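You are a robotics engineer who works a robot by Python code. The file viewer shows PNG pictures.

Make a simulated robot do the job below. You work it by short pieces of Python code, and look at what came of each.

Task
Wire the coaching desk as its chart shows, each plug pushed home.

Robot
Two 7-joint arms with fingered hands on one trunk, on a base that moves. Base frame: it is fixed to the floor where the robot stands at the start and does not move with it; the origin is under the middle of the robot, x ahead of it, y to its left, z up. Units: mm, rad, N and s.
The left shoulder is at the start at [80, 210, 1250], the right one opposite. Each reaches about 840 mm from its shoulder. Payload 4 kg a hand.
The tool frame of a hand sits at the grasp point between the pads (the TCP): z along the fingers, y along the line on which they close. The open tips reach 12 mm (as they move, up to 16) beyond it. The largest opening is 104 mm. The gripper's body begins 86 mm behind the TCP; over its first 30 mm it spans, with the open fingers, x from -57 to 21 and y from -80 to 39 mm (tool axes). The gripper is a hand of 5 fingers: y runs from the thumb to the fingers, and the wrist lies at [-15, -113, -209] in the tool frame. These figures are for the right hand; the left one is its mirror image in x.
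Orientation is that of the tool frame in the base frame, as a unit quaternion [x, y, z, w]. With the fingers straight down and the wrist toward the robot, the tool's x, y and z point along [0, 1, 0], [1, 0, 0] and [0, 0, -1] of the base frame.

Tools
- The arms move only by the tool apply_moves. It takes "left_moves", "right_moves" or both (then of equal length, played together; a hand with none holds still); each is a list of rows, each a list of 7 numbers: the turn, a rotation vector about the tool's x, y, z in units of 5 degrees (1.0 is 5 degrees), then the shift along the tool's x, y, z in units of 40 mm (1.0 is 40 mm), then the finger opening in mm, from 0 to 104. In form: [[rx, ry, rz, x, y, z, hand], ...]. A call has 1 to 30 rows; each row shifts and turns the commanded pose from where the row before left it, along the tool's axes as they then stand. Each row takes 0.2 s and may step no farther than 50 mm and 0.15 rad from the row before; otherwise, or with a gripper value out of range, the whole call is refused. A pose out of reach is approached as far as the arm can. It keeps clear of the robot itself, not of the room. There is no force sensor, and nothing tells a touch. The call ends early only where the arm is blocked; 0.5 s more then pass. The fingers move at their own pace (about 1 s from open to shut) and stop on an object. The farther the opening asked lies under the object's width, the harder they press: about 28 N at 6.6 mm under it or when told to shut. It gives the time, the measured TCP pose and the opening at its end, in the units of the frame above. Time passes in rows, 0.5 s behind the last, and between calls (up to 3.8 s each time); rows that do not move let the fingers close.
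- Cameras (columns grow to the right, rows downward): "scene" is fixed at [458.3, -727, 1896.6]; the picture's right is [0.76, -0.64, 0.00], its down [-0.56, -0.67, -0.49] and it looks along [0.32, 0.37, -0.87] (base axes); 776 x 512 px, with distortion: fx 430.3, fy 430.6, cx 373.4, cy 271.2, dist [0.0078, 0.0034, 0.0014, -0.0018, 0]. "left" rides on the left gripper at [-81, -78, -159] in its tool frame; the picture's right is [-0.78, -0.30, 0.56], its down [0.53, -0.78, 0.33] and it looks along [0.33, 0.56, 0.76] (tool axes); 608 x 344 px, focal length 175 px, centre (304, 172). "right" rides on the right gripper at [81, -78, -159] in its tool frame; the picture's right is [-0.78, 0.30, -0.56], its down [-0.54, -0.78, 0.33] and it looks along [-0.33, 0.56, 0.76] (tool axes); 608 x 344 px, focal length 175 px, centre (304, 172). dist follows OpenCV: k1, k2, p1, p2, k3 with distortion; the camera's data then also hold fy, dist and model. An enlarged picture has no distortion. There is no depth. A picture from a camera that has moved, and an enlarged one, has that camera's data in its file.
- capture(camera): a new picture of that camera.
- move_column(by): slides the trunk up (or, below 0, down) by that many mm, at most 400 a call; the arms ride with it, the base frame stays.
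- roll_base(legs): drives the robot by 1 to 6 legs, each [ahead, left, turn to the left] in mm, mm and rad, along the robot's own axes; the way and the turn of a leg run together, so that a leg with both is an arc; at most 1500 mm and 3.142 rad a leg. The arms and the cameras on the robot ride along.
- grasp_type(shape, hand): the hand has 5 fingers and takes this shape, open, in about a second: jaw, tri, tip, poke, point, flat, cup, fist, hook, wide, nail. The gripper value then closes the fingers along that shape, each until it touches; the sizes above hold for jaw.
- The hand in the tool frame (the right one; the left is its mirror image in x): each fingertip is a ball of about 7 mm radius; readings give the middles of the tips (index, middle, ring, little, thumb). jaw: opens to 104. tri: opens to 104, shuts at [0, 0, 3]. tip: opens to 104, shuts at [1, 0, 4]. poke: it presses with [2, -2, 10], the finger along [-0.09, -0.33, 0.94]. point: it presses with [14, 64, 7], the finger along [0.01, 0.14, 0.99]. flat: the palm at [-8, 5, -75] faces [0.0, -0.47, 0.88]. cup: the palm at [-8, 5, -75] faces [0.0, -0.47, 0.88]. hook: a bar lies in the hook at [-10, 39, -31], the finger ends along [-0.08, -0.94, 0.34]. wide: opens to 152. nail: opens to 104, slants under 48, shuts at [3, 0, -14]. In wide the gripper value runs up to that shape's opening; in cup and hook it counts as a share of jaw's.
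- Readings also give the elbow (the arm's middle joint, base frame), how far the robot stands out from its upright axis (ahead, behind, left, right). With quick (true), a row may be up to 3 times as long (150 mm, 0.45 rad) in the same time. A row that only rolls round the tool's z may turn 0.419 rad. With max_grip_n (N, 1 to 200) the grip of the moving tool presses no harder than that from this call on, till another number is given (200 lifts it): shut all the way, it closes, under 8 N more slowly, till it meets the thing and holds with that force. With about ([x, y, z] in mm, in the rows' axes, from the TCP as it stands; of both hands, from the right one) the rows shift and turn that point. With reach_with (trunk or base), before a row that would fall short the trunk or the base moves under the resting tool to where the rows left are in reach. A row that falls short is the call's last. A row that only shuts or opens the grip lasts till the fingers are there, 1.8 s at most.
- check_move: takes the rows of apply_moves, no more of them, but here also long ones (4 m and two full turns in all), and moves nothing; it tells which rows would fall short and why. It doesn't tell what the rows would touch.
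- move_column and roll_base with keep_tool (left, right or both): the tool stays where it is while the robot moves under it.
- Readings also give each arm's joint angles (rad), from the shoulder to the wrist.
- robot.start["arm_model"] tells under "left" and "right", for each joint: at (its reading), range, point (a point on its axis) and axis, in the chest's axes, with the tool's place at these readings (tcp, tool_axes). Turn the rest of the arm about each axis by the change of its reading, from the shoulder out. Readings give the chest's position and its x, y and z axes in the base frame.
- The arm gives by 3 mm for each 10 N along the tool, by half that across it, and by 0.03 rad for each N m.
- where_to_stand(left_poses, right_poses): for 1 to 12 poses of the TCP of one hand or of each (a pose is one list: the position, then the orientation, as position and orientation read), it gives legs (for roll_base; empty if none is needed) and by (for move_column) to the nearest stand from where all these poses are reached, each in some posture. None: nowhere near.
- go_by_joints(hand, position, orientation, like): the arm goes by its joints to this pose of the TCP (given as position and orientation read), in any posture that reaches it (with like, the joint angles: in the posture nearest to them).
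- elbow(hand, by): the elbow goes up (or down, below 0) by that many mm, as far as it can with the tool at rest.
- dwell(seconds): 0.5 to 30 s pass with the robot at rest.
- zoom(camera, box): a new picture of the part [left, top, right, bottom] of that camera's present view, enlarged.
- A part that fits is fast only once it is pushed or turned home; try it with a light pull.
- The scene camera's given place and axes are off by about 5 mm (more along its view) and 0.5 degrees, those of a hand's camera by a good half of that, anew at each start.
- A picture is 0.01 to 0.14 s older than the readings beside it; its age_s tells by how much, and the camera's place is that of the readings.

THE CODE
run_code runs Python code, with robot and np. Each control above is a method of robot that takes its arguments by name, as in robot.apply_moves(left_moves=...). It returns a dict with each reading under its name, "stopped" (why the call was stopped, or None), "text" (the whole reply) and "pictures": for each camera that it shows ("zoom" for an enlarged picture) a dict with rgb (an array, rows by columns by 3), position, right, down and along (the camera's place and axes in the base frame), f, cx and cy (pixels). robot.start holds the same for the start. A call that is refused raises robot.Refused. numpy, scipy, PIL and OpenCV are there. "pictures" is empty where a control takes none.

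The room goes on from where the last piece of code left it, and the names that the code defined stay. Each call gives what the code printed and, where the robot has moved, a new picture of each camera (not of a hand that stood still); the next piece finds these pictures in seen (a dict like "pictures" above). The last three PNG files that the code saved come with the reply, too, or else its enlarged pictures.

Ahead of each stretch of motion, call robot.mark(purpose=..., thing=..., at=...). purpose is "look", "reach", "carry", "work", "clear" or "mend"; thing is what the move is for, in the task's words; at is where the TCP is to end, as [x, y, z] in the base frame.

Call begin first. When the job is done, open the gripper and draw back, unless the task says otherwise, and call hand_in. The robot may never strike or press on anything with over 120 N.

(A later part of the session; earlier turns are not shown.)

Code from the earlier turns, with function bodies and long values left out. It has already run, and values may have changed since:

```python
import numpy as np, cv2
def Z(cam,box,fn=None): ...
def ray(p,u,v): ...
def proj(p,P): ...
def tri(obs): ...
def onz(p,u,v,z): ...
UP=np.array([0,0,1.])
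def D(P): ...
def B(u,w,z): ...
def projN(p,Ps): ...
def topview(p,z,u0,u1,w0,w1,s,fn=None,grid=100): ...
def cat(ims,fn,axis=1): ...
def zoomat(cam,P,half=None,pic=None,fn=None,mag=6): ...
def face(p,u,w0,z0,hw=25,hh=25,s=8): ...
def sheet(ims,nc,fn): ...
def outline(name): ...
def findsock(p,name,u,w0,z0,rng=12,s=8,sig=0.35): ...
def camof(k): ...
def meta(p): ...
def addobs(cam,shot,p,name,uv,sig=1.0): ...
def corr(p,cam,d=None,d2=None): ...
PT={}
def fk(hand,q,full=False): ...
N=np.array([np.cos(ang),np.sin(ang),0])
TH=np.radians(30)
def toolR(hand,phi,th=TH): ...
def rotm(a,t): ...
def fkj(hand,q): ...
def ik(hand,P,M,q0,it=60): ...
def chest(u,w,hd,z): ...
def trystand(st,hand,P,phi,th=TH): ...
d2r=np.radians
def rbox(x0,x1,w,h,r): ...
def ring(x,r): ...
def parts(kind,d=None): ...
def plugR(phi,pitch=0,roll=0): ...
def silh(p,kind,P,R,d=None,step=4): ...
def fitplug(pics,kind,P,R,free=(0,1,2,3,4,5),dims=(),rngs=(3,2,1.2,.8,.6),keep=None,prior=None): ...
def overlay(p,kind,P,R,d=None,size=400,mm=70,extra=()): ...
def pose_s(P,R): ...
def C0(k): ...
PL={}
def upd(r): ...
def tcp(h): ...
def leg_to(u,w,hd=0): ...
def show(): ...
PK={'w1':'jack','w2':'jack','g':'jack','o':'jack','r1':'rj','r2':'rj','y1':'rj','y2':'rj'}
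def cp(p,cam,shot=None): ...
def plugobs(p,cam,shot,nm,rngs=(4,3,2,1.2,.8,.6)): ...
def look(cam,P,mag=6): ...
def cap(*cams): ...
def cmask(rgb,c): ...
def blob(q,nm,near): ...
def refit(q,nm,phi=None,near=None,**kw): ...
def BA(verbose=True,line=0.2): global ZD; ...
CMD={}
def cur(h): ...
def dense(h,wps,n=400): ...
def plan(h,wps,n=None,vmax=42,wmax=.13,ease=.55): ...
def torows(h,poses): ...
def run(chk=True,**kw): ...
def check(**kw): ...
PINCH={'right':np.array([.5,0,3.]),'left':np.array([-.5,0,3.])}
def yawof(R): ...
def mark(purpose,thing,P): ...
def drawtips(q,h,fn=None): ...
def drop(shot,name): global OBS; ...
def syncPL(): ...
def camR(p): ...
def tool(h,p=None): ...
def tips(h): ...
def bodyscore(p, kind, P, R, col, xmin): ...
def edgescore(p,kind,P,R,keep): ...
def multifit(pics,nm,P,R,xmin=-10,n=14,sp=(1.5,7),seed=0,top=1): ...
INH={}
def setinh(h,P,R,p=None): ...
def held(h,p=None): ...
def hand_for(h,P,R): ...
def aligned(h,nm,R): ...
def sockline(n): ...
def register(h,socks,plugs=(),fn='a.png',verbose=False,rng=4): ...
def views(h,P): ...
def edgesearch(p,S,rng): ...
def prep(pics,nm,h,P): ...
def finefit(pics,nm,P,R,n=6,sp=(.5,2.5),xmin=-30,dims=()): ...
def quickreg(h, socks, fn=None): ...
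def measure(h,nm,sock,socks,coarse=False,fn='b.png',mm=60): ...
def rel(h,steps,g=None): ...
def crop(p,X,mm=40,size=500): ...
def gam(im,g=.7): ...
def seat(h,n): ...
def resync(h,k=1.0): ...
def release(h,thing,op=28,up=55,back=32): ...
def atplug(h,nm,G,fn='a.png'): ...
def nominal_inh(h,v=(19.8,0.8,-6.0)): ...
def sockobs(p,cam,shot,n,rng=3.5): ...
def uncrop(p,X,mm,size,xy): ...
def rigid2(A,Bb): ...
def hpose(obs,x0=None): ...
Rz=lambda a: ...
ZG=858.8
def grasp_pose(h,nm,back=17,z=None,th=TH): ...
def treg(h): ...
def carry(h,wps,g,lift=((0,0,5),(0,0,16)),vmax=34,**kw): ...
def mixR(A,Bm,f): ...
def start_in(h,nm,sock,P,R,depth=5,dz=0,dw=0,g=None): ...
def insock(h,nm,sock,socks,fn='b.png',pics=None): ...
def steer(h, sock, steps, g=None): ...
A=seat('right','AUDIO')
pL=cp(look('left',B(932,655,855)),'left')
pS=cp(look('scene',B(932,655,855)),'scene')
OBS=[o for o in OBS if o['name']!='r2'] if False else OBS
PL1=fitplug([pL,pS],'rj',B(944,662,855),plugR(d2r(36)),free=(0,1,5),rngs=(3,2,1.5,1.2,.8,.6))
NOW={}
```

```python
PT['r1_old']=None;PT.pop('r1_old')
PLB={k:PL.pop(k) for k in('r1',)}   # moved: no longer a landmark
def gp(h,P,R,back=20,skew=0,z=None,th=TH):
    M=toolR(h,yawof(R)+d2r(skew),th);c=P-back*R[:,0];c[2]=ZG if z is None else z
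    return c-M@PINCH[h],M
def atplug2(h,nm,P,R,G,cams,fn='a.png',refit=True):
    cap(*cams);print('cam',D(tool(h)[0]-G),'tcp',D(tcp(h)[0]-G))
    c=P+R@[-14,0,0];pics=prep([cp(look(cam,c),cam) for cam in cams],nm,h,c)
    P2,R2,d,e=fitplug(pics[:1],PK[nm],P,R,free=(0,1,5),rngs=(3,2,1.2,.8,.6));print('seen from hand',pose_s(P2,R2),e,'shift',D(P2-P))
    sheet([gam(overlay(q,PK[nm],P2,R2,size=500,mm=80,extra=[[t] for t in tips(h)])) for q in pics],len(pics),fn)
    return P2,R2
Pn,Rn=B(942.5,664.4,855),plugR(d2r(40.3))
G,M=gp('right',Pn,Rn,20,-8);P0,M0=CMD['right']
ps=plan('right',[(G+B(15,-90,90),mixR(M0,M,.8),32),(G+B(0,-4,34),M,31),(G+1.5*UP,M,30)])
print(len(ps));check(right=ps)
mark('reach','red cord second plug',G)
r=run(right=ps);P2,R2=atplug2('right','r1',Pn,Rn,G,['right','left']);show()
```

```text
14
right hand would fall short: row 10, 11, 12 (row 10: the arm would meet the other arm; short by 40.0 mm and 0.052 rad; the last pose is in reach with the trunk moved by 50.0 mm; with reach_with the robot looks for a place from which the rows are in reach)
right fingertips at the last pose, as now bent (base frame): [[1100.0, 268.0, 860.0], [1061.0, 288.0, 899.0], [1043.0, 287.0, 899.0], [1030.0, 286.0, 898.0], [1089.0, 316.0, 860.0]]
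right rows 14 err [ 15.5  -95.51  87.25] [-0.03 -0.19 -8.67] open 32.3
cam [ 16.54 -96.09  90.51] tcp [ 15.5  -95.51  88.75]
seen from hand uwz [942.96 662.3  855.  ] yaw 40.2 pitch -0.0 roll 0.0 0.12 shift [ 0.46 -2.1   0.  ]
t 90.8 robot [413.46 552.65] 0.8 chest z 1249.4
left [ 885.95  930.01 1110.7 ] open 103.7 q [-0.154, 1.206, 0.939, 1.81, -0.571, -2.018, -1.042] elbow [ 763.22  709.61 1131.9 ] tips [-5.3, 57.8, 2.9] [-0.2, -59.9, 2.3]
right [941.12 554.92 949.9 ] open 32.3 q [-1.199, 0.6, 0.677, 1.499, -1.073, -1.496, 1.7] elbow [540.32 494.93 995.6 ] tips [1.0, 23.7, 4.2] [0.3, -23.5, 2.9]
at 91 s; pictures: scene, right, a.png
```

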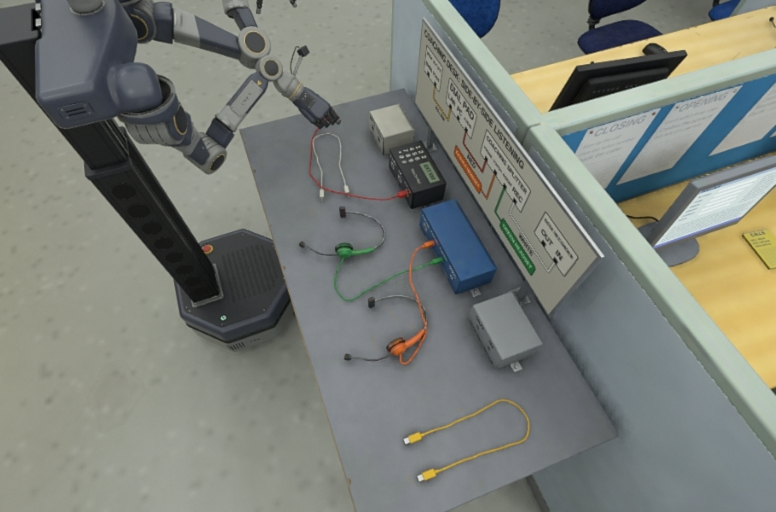

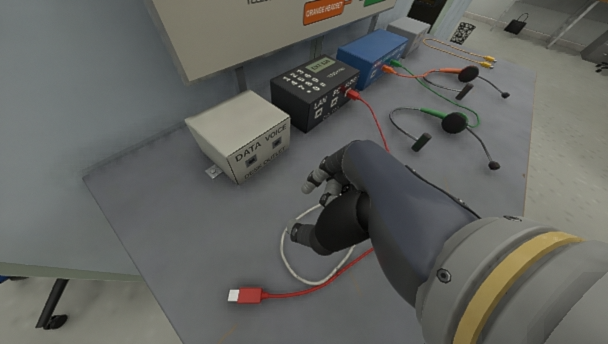

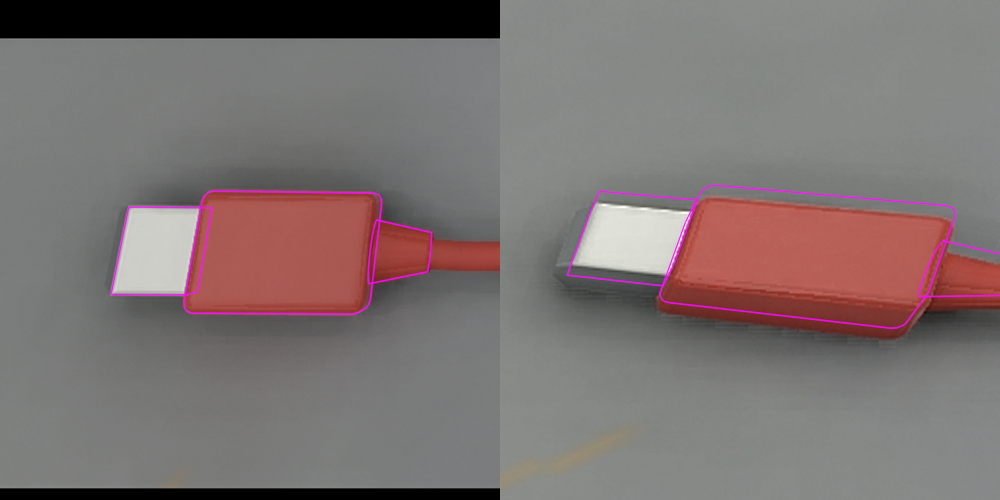

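```python
print(r['text'][:300])
def check(**kw):
    n=max(len(p) for p in kw.values());kw={h:p+[p[-1]]*(n-len(p)) for h,p in kw.items()}
    t=robot.check_move(**{h+'_moves':torows(h,p[:30]) for h,p in kw.items()})['text'];ok='every row is in reach' in t
    print('check',n,'rows:',t.split('\n')[0][:400] if ok else t[:700]);return ok
CMD.clear();resync('right');resync('left')
sh=B(490,763,0);Pl,Ml=CMD['left']
pl=plan('left',[(sh+Rz(14)@(Pl-sh),Rz(14)@Ml,104),(sh+Rz(28)@(Pl-sh),Rz(28)@Ml,104)],n=7)
Pn=B(942.8,663.2,855);G,M=gp('right',Pn,Rn,20,-8);P0,M0=CMD['right']
ps=[(P0,M0,32)]*2+plan('right',[(G+B(0,-6,36),M,31),(G+1.5*UP,M,30)],n=8)
ok=check(right=ps,left=pl)
if ok:
    r=run(right=ps,left=pl);P2,R2=atplug2('right','r1',Pn,Rn,G,['right']);show()
```

```text
time_s: 90.8
left_position: [1151.6, 568.9, 1110.7]
left_orientation: [0.815, 0.579, -0.001, -0.001]
left_opening: 103.7
left_shape: jaw
left_fingertips: [[-5.3, 57.8, 2.9], [11.0, 59.1, 4.8], [27.9, 60.2, -0.4], [42.4, 57.1, -19.0], [-0.2, -59.9, 2.3]]
left_joint angles: [-0.154, 1.206, 0.939, 1.81
check 10 rows: every row is in reach
left rows 10 err [ 1.11 -0.72 -1.14] [-0.16  0.11  0.08] open 103.7
right rows 10 err [1.59 0.8  1.45] [-0.1  -0.02  0.14] open 29.9
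cam [1.8  2.33 4.47] tcp [1.59 0.8  2.95]
seen from hand uwz [942.62 663.87 855.  ] yaw 40.6 pitch -0.0 roll 0.0 0.06 shift [-0.18  0.67  0.  ]
t 93.2 robot [413.37 552.61] 0.8 chest z 1248.6
left [ 761.6  1096.09 1110.6 ] open 103.7 q [0.18, 1.491, 1.227, 1.81, -0.913, -1.799, -1.288] elbow [ 788.74  802.54 1217.5 ] tips [-5.3, 57.8, 2.9] [-0.2, -59.9, 2.3]
right [927.5  650.03 864.1 ] open 29.9 q [-1.241, 0.595, 0.606, 1.164, -1.065, -1.321, 1.95] elbow [534.03 494.65 991.  ] tips [0.9, 21.9, 3.7] [-0.7, -23.0, 2.4]
at 93 s; pictures: scene, right, left, a.png
```

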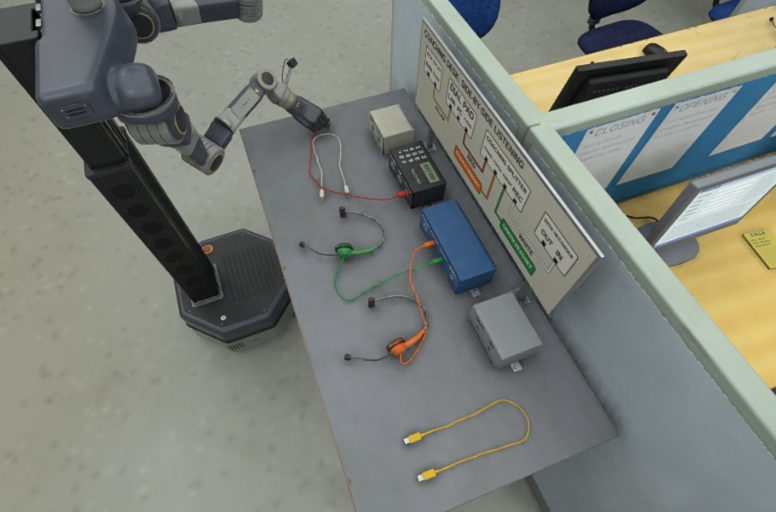

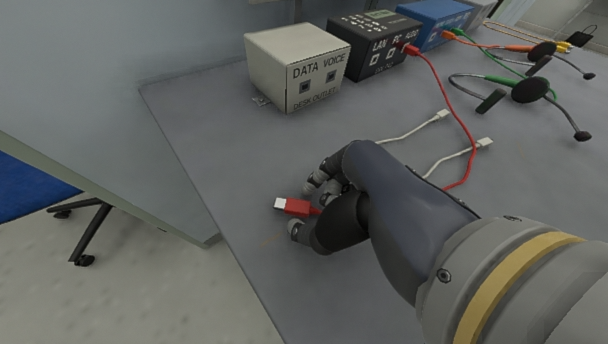

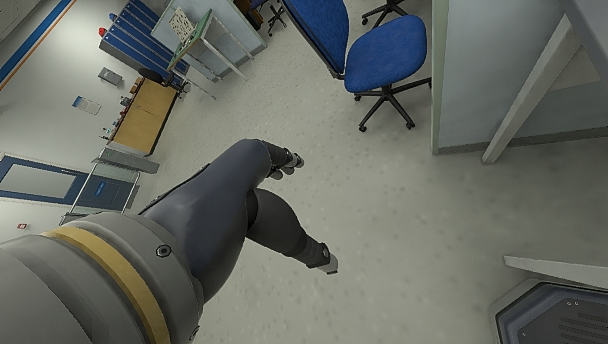

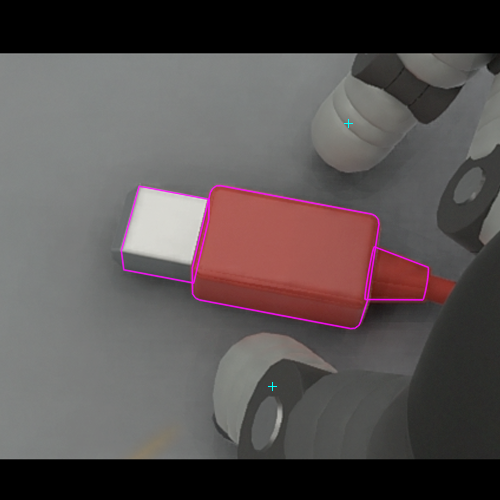

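```python
P0,M=CMD['right'];c=B(-1.8,-1.4,-4.2)
r=run(right=[(P0+.7*c,M,24),(P0+c,M,16),(P0+c,M,6)])
cap('right');print(D(tool('right')[0]-G));show()
pics=prep([cp(look('right',G),'right')],'r1','right',G)
P,R,d,e=fitplug(pics,'rj',P2,R2,rngs=(3,2,1.5,1.2,.8,.6),prior=(5,5,1.5,3,3,10));print(pose_s(P,R),e);setinh('right',P,R)
sheet([gam(overlay(p,'rj',P,R,size=600,mm=70)) for p in pics],1,'b.png')
```

```text
right rows 3 err [1.96 4.35 3.45] [ 0.17 -0.13  0.3 ] open 11.8
[-0.23  2.32  2.52]
t 94.4 robot [413.37 552.61] 0.8 chest z 1248.3
left [ 761.57 1096.18 1110.3 ] open 103.7 q [0.178, 1.491, 1.227, 1.808, -0.911, -1.798, -1.286] elbow [ 788.74  802.54 1217.5 ] tips [-5.3, 57.8, 2.9] [-0.2, -59.9, 2.3]
right [926.08 652.18 861.9 ] open 11.8 q [-1.244, 0.59, 0.604, 1.164, -1.059, -1.316, 1.957] elbow [534.12 492.66 991.4 ] tips [5.0, 11.7, 4.1] [1.7, -13.5, 2.5]
uwz [942.41 663.6  855.42] yaw 42.0 pitch -0.8 roll -20.6 0.09
in hand [20.55  1.09 -8.33] yaw 9.3 pitch -1.1 roll -20.8
at 95 s; pictures: scene, right, b.png
```

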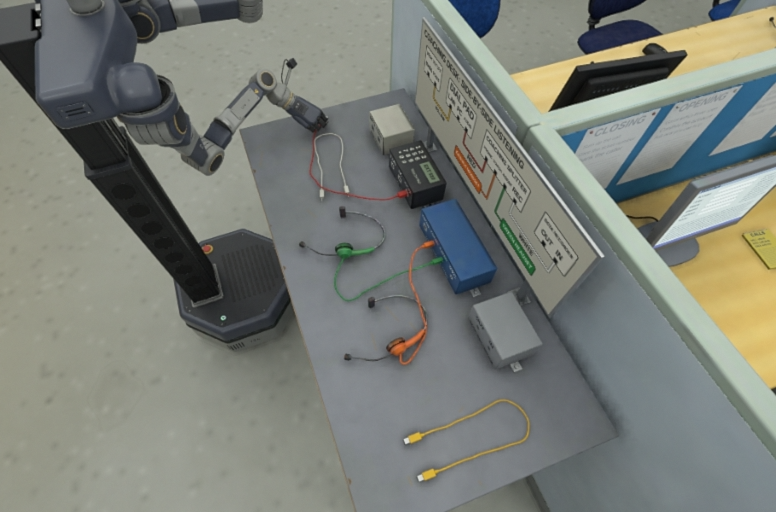

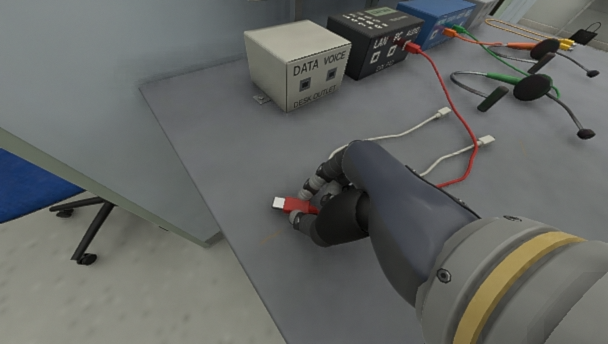

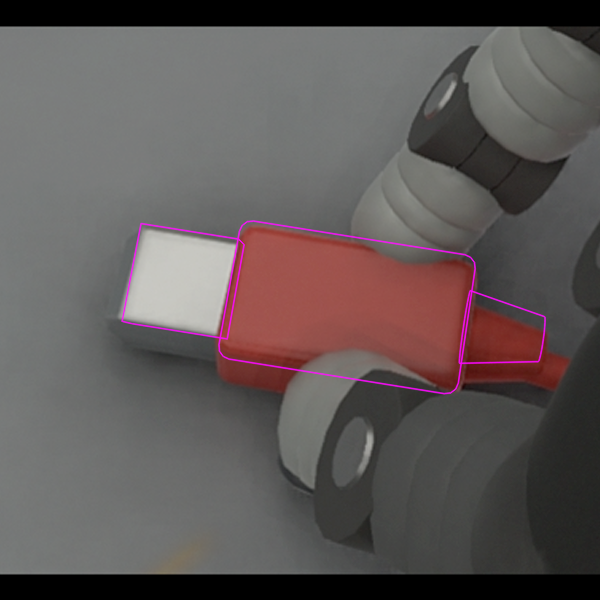

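```python
def nominal_inh(h,v=(19.8,0.8,-6.0),yaw=0):
    R0=toolR(h,0);INH[h]=(R0.T@plugR(0)@np.array(v,float),R0.T@plugR(d2r(yaw)))
nominal_inh('right',(21,3,-6),7);resync('right',.5)
T,M=hand_for('right',PT['PHONE']-25*N,plugR(0));P0,M0=CMD['right']
ps=carry('right',[(B(925,600,960),M0,6),(B(930,450,1080),mixR(M0,M,.3),6),(B(945,260,1120),mixR(M0,M,.7),6),(B(975,115,1050),M,6),(T+B(-14,0,50),M,6),(T,M,6)],6,vmax=38)
mark('carry','red cord second plug',T)
if check(right=ps):
    r=run(right=ps);show()
    P,R,pics=measure('right','r1','PHONE',['PHONE','REC'],coarse=True,mm=80)
```

```text
right resync [1.74 3.78 4.53] [ 0.26 -0.09  0.29]
check 27 rows: every row is in reach
right rows 27 err [-0.12 -0.69  1.3 ] [-0.14 -0.17  0.  ] open 11.1
t 100.5 robot [413.37 552.61] 0.8 chest z 1249.2
left [ 762.01 1095.28 1110.6 ] open 103.7 q [0.182, 1.489, 1.23, 1.812, -0.909, -1.799, -1.292] elbow [ 787.66  805.76 1215.3 ] tips [-5.3, 57.8, 2.9] [-0.2, -59.9, 2.3]
right [1022.42   98.78  896.  ] open 11.1 q [-0.239, 0.74, 0.958, 1.22, -1.002, -0.972, 1.356] elbow [ 680.35  408.81 1018.8 ] tips [1.3, 12.4, 4.3] [1.7, -13.5, 2.5]
right24 [0.02 0.03 0.02] [ 0.15 -0.08 -0.12] res 0.3
0.56 uwz [1042.96   97.68  888.83] yaw -6.1 pitch 0.5 roll 1.1 0.04
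0.56 uwz [1042.96   97.68  888.82] yaw -6.1 pitch 0.5 roll 1.1 0.04
0.56 uwz [1042.96   97.68  888.82] yaw -6.2 pitch 0.5 roll 1.1 0.04
1.18 uwz [1042.98   97.68  888.82] yaw -6.2 pitch 0.6 roll 0.9 0.05 tip [1054.31   96.44  888.93] 
1.18 uwz [1042.97   97.69  888.82] yaw -6.3 pitch 0.5 roll 0.9 0.04 tip [1054.3    96.44  888.92] 
1.18 uwz [1042.98   97.68  888.81] yaw -6.2 pitch 0.5 roll 1.0 0.05 tip [1054.31   96.45  888.92] 
1.18 uwz [1042.97   97.69  888.82] yaw -6.2 pitch 0.5 roll 0.9 0.04 tip [1054.3    96.45  888.93] 
in hand [20.52  1.05 -6.53] yaw 0.8 pitch 0.3 roll 1.0
tip - socket [-14.44  -3.44   0.23] front - socket [-25.77  -2.21   0.12]
at 100 s; pictures: scene, right, b.png
```

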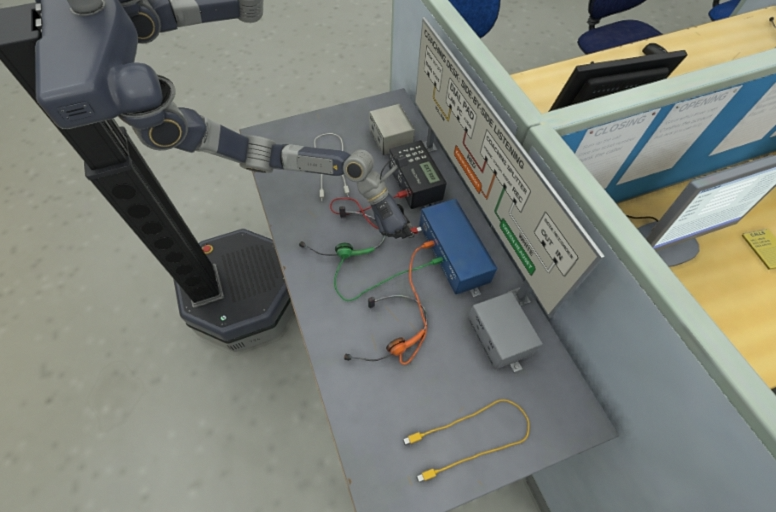

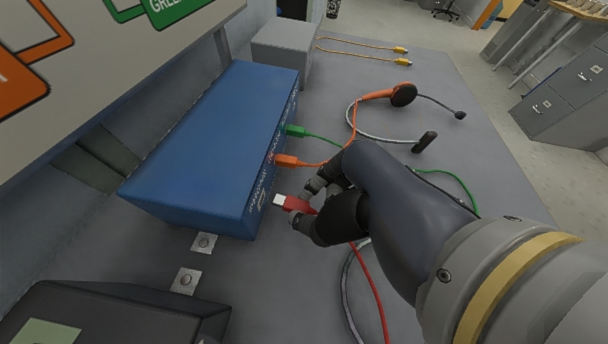

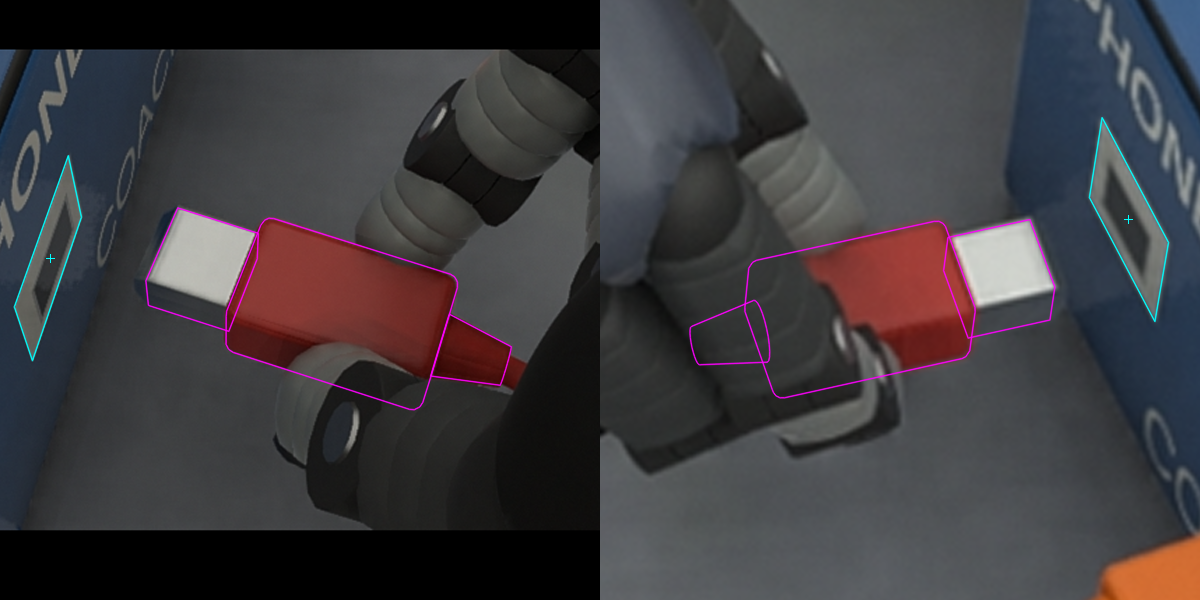

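```python
ps=start_in('right','r1','PHONE',P,R,depth=6,dz=-.3)
mark('work','red cord second plug',ps[-1][0]+8*N)
r=run(right=ps)
P,R=insock('right','r1','PHONE',['REC']);setinh('right',P,R);show()
```

```text
right rows 6 err [-1.08 -1.18 -0.79] [-0.43  0.19 -0.46] open 11.2
right25 [ 0.01 -0.09 -0.03] [-0.61 -0.08  0.  ] res 0.4
-0.65 uwz [1059.36   99.61  888.37] yaw 0.9 pitch 3.2 roll -0.6 0.04 front - socket [-9.39 -0.28 -0.33]
-0.65 uwz [1059.37   99.6   888.35] yaw 0.6 pitch 2.8 roll -0.6 0.02 front - socket [-9.38 -0.29 -0.35]
in hand [21.1   2.13 -5.96] yaw 2.1 pitch 3.9 roll 0.6
t 102.2 robot [413.37 552.61] 0.8 chest z 1248.9
left [ 761.73 1095.18 1110.8 ] open 103.7 q [0.182, 1.489, 1.23, 1.81, -0.909, -1.799, -1.29] elbow [ 788.22  803.09 1219.7 ] tips [-5.3, 57.8, 2.9] [-0.2, -59.9, 2.3]
right [1039.61   98.36  893.7 ] open 11.2 q [-0.192, 0.761, 0.929, 1.161, -0.958, -0.92, 1.251] elbow [ 687.77  401.62 1022.9 ] tips [1.7, 10.9, 4.5] [0.6, -13.5, 3.7]
at 102 s; pictures: scene, right, b.png
```

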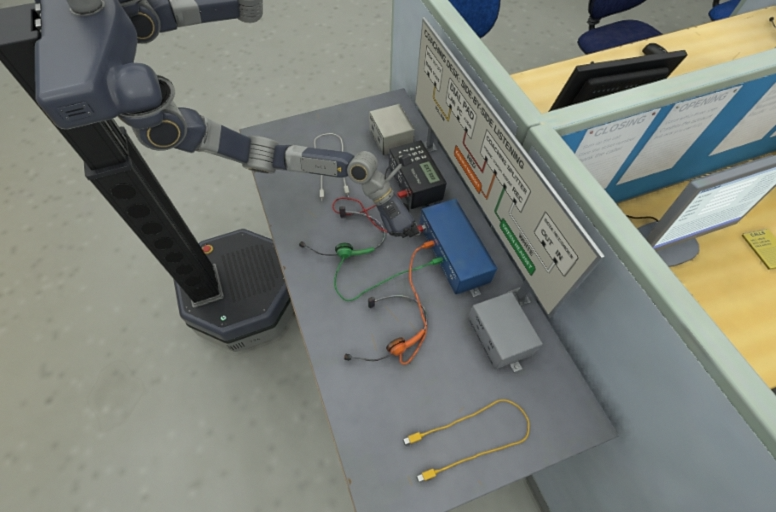

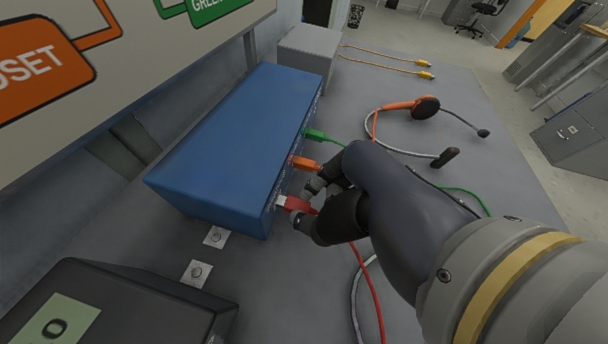

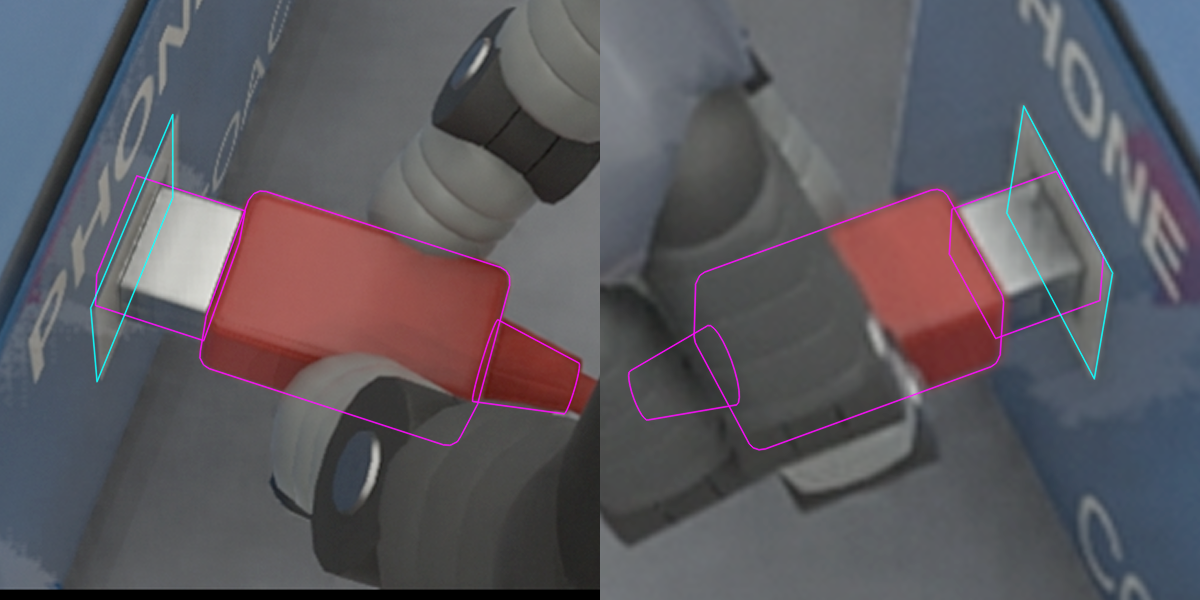

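```python
r=run(right=steer('right','PHONE',[(2,.6,.3,-1.5),(4.5,1.2,.5,-3.5),(7,1.7,.5,-5),(9.5,2.1,.5,-6),(12,2.3,.5,-6.5)]))
P,R=insock('right','r1','PHONE',['REC']);setinh('right',P,R);show()
```

```text
right rows 5 err [-6.73 -3.19  0.11] [-0.15  0.43 -0.66] open 10.2
right26 [-0.02  0.02  0.01] [0.15 0.11 0.04] res 0.1
-0.56 uwz [1064.31   99.65  888.39] yaw 1.7 pitch 1.2 roll -0.2 0.04 front - socket [-4.44 -0.24 -0.3 ]
-0.56 uwz [1064.31   99.65  888.4 ] yaw 1.7 pitch 1.1 roll -0.2 0.04 front - socket [-4.44 -0.24 -0.3 ]
in hand [17.18  1.98 -7.92] yaw 9.5 pitch 2.4 roll 0.8
t 103.9 robot [413.27 552.58] 0.8 chest z 1249.4
left [ 761.02 1094.49 1110.5 ] open 103.7 q [0.18, 1.489, 1.23, 1.808, -0.909, -1.796, -1.288] elbow [ 786.73  801.05 1217.6 ] tips [-5.3, 57.8, 2.9] [-0.2, -59.9, 2.3]
right [1045.99   98.99  895.1 ] open 10.2 q [-0.176, 0.817, 0.902, 1.059, -1.115, -0.97, 1.459] elbow [ 701.4   398.41 1034.7 ] tips [1.2, 12.2, 4.2] [-1.5, -12.0, 2.1]
at 104 s; pictures: scene, right, b.png
```

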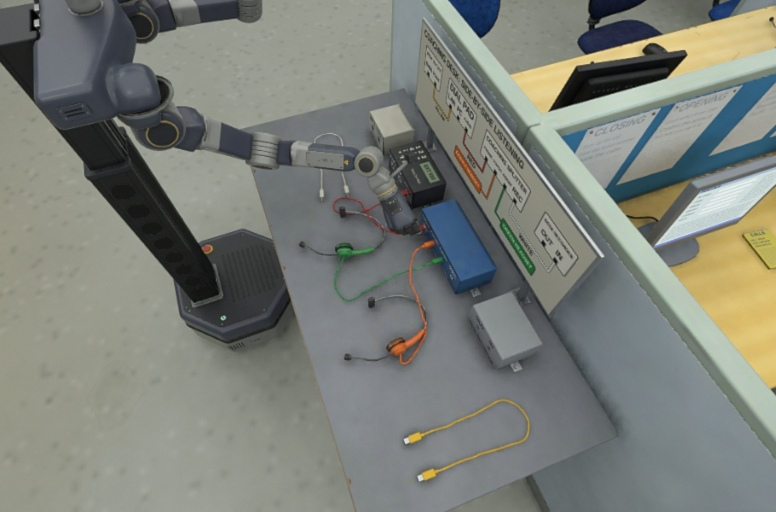

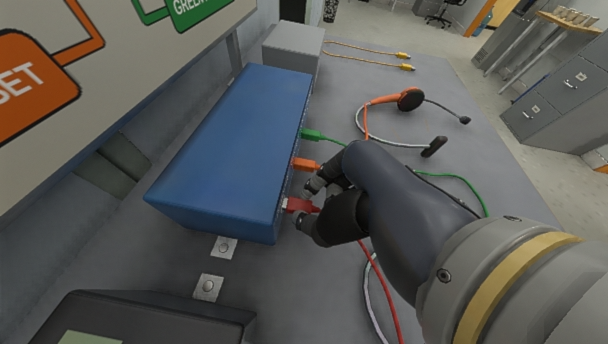

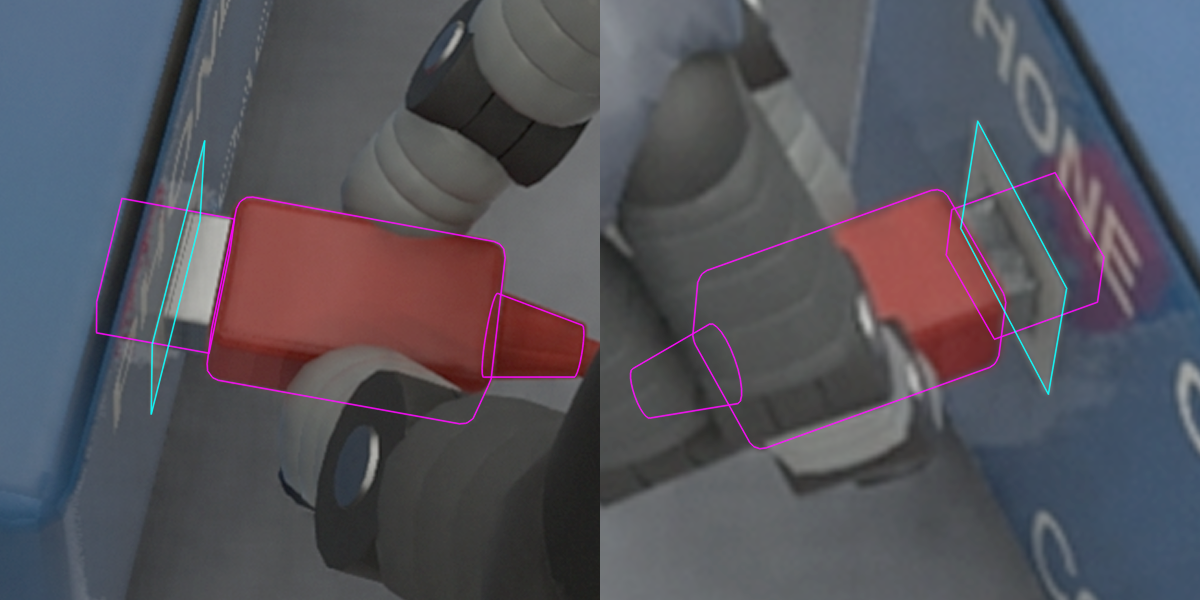

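```python
r=run(right=steer('right','PHONE',[(1.5,.2,0,-.7),(3,.3,-.1,-1.3),(4.5,.3,-.2,-1.5),(6,.3,-.2,-1.5)]))
P,R=insock('right','r1','PHONE',['REC']);setinh('right',P,R);show()
```

```text
right rows 4 err [-8.74 -2.54  0.71] [-0.32  0.32 -0.32] open 10.2
right27 [ 0.04 -0.09 -0.03] [-0.65 -0.23 -0.07] res 0.5
-0.6 uwz [1068.2   100.18  888.47] yaw -0.3 pitch 0.9 roll 0.0 0.03 front - socket [-0.55  0.29 -0.23]
-0.6 uwz [1068.2   100.18  888.46] yaw -0.3 pitch 0.8 roll 0.0 0.03 front - socket [-0.55  0.29 -0.24]
in hand [18.13  1.88 -7.74] yaw 8.8 pitch 1.9 roll 1.2
t 105.0 robot [413.37 552.61] 0.8 chest z 1248.0
left [ 760.59 1095.08 1110.5 ] open 103.7 q [0.18, 1.489, 1.23, 1.808, -0.909, -1.796, -1.288] elbow [ 786.73  801.05 1217.6 ] tips [-5.3, 57.8, 2.9] [-0.2, -59.9, 2.3]
right [1049.97  100.03  895.5 ] open 10.2 q [-0.166, 0.833, 0.888, 1.019, -1.154, -0.977, 1.513] elbow [ 706.    398.07 1036.7 ] tips [1.2, 12.2, 4.2] [-1.3, -13.4, 2.1]
at 105 s; pictures: scene, right, b.png
```

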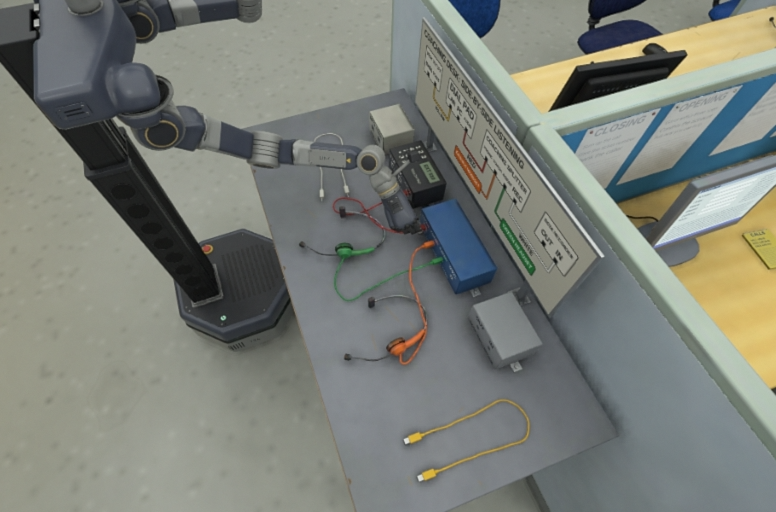

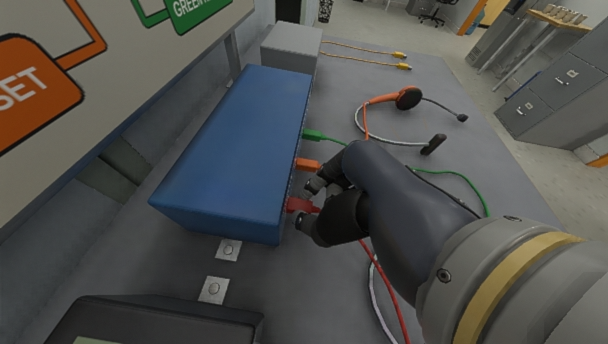

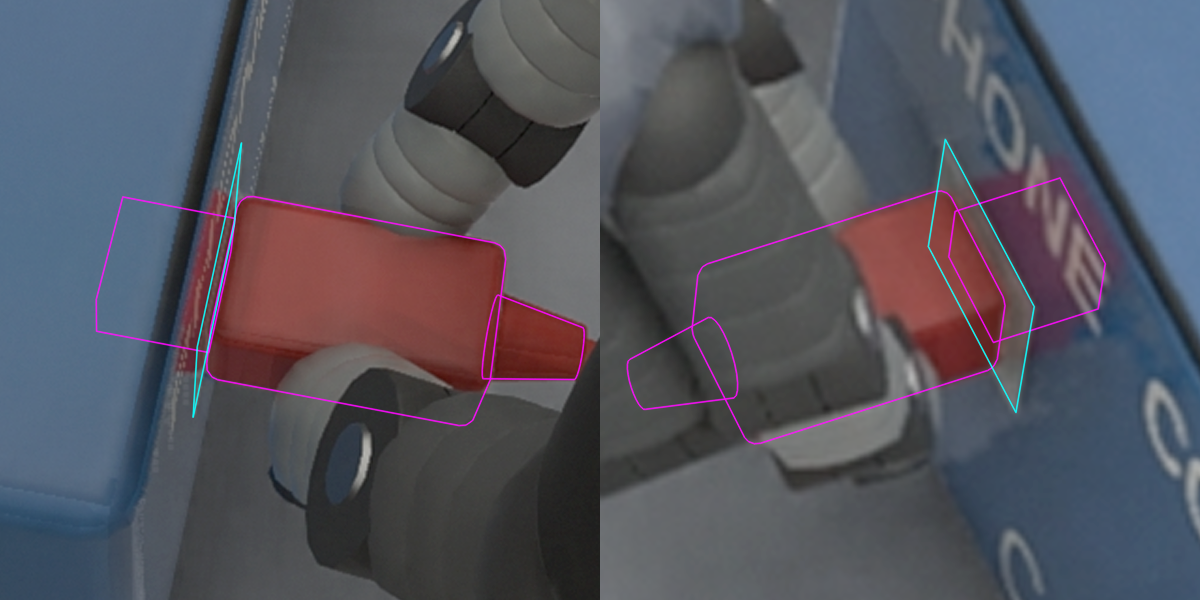

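```python
r=run(right=steer('right','PHONE',[(-4.5,-1,0,0),(-9,-2,-.3,0),(-12,-2.2,-.5,0)]))
P,R=insock('right','r1','PHONE',['REC'],fn='a.png')
if D(P-PT['PHONE'])[0]>-.9:
    r=release('right','red cord second plug',op=31,up=65,back=30);show();resync('right',.8)
    P,R=insock('right','r1','PHONE',['REC'])
topview(cp(look('scene',B(880,330,855),2.6),'scene'),860,660,1100,0,640,2,'c.png',grid=50);
```

```text
right rows 3 err [0.17 0.24 0.51] [-0.42 -0.13  0.25] open 10.3
right28 [-0.06 -0.04 -0.01] [-0.29  0.33  0.11] res 0.3
-0.63 uwz [1067.85  100.15  888.54] yaw -2.7 pitch 0.5 roll -0.0 0.01 front - socket [-0.9   0.26 -0.16]
-0.63 uwz [1067.84  100.16  888.56] yaw -2.6 pitch 0.6 roll -0.0 0.01 front - socket [-0.91  0.27 -0.14]
at 106 s; pictures: scene, right, a.png, c.png
```

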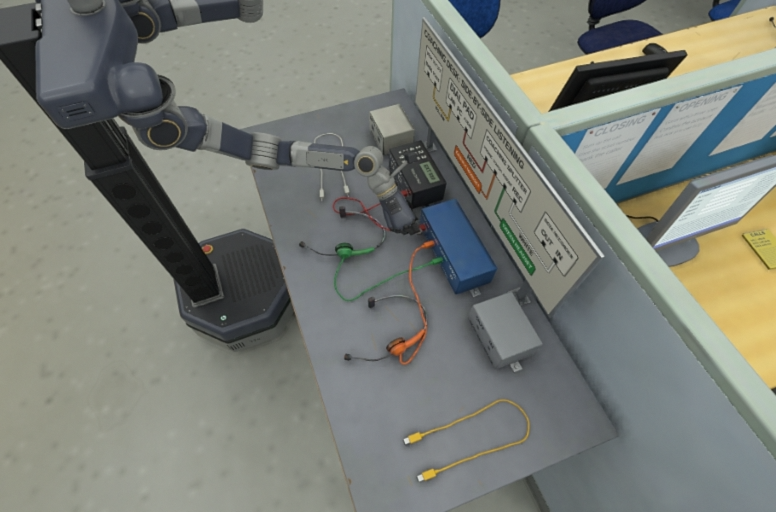

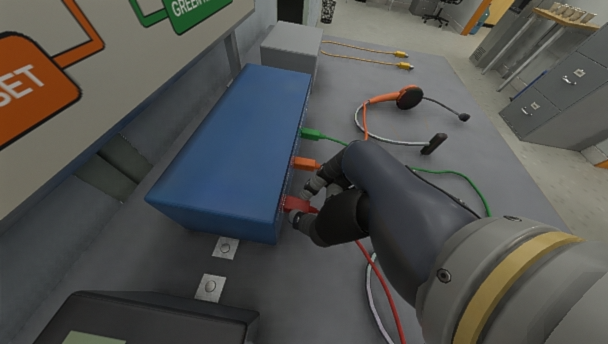

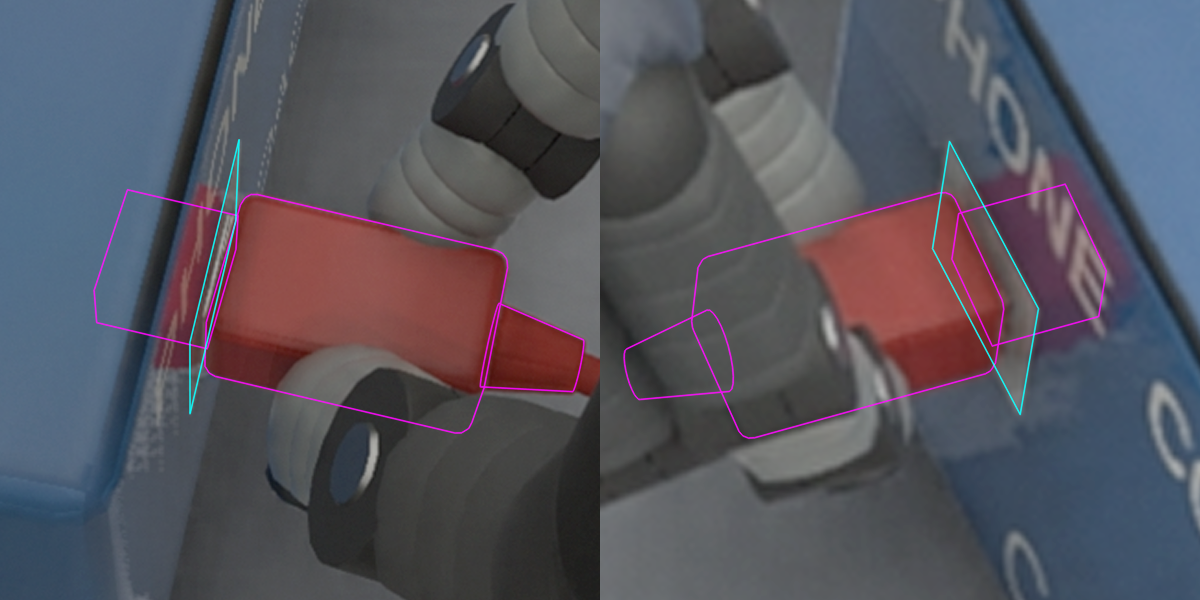

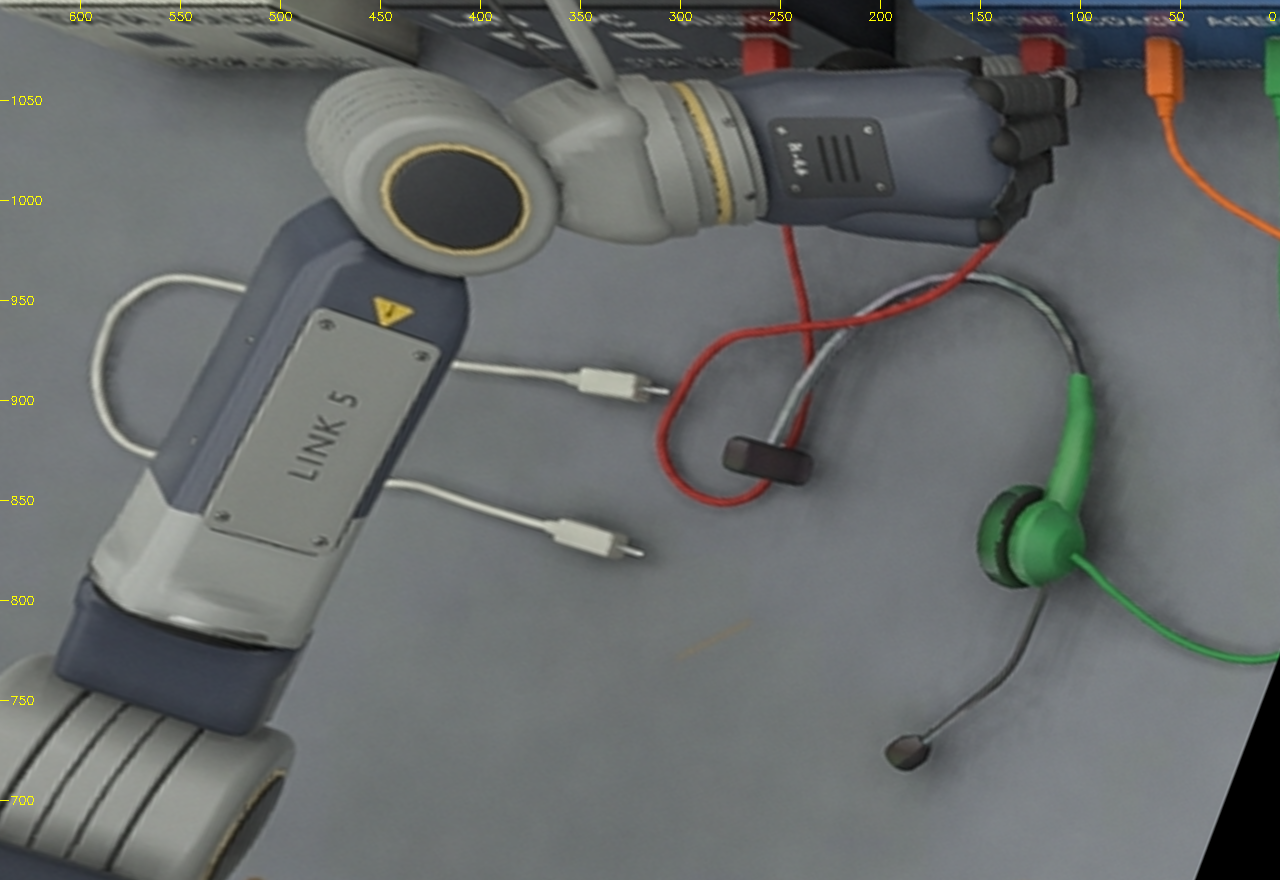

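```python
r=run(right=steer('right','PHONE',[(4,.6,0,0),(8,1.3,.2,0),(10,1.6,.3,0),(10,1.6,.3,0),(7,.9,.2,3),(4,0,0,6),(3,-.3,0,7)]))
P,R=insock('right','r1','PHONE',['REC'],fn='a.png')
if D(P-PT['PHONE'])[0]>-.72:
    r=release('right','red cord second plug',op=31,up=65,back=30);show();resync('right',.8)
    P,R=insock('right','r1','PHONE',['REC'])
```

```text
right rows 7 err [-1.87 -1.19  0.11] [-0.34  0.06 -0.15] open 10.5
right29 [-0.01 -0.01 -0.  ] [-0.07  0.09  0.03] res 0.1
-0.53 uwz [1066.69   99.97  888.65] yaw -1.0 pitch 2.8 roll -0.1 0.03 front - socket [-2.06  0.08 -0.05]
-0.53 uwz [1067.14   99.98  888.56] yaw -0.8 pitch 1.4 roll -0.2 0.02 front - socket [-1.6   0.09 -0.13]
at 108 s; pictures: scene, right, a.png
```

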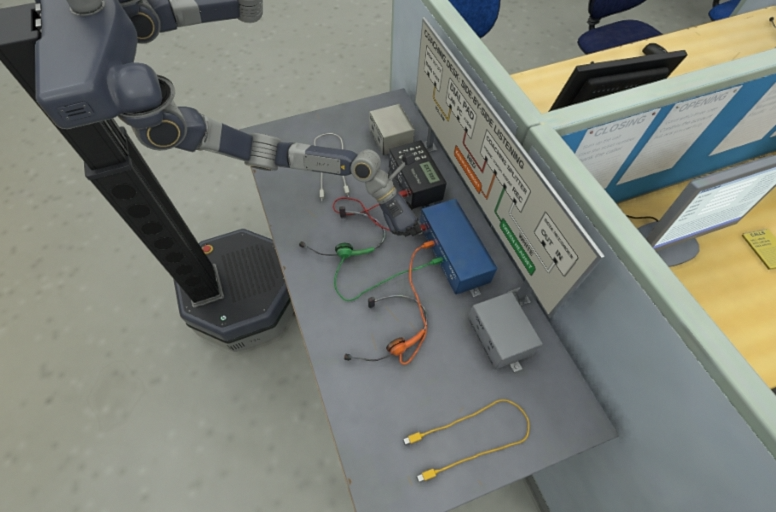

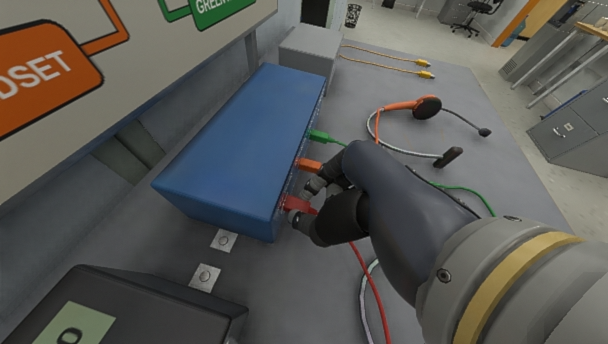

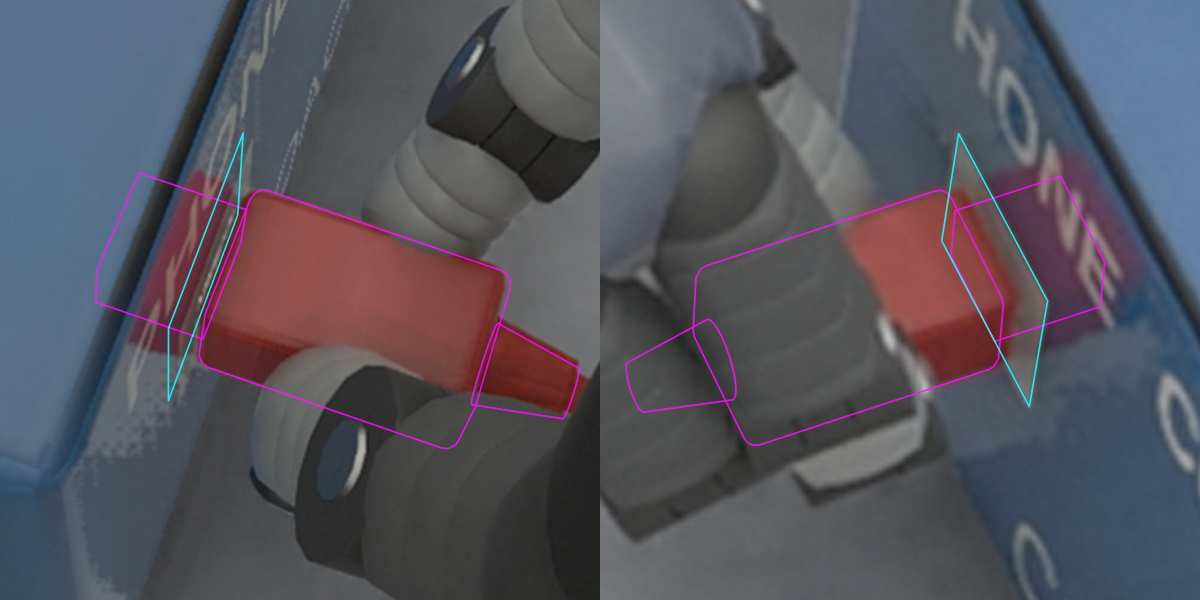

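```python
r=release('right','red cord second plug',op=31,up=65,back=30);show();resync('right',.8)
def insock(h,nm,sock,socks,fn='b.png',pics=None,gaps=(0.5,1.5,3,4.5,6,7.5,9,10.5,12),occ=True):
    if pics is None:
        cap(h,'scene')
        if socks: quickreg(h,socks)
        pics=prep(views(h,PT[sock]-8*N),nm,h if occ else None,PT[sock])
    kind=PK[nm];keep=lambda i,x:i==0;out=[]
    for gap in gaps:
        P,R,d,e=fitplug(pics,kind,PT[sock]-gap*N,plugR(0),rngs=(1.5,1.2,.8,.6),keep=keep,prior=(5,.5,.5,2 if kind=='rj' else 8,3,3))
        m=0
        for p in pics:
            sc=p['_sc'];S,_=silh(p,kind,P,R,step=max(2,sc*.7));S=[s for s in S if s[0]==0];e_=edgesearch(p,S,max(2.,.4*sc))
            ax=projN(p,P+N)-projN(p,P);ax/=np.linalg.norm(ax)
            m+=sum(1+2*abs(s[5]@ax) for s in e_)/len(S)
        out.append((-m,P,R,e))
    out.sort(key=lambda o:o[0])
    for o in out[:2]: print(sock,round(o[0],2),pose_s(o[1],o[2]),o[3],'front - socket',D(o[1]-PT[sock]))
    P,R=out[0][1:3]
    if fn: sheet([gam(overlay(p,kind,P,R,size=600,mm=60,extra=[sockline(sock)])) for p in pics],len(pics),fn)
    return P,R
P,R=insock('right','r1','PHONE',['REC'])
```

```text
right rows 6 err [-2.92 -1.9   1.61] [-0.32 -0.05 -0.15] open 31.2
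t 110.2 robot [413.37 552.61] 0.8 chest z 1250.2
left [ 764.19 1095.44 1109.7 ] open 103.7 q [0.182, 1.491, 1.229, 1.81, -0.909, -1.799, -1.292] elbow [ 789.22  803.56 1219.4 ] tips [-5.3, 57.8, 2.9] [-0.2, -59.9, 2.3]
right [1016.82   97.8   960.9 ] open 31.2 q [-0.243, 0.808, 0.937, 1.374, -0.922, -1.08, 1.094] elbow [ 696.33  414.02 1031.3 ] tips [0.6, 22.3, 4.1] [0.0, -23.8, 3.0]
right resync [-2.13 -1.35  1.93] [-0.3  -0.01 -0.24]
right30 [-0.03 -0.06 -0.01] [-0.33  0.15  0.02] res 0.3
PHONE -2.78 uwz [1068.2    99.77  888.59] yaw -0.7 pitch 0.8 roll 1.4 0.01 front - socket [-0.55 -0.12 -0.1 ]
PHONE -2.77 uwz [1068.22   99.76  888.59] yaw -0.7 pitch 0.7 roll 1.4 0.01 front - socket [-0.53 -0.12 -0.11]
at 110 s; pictures: scene, right, b.png
```

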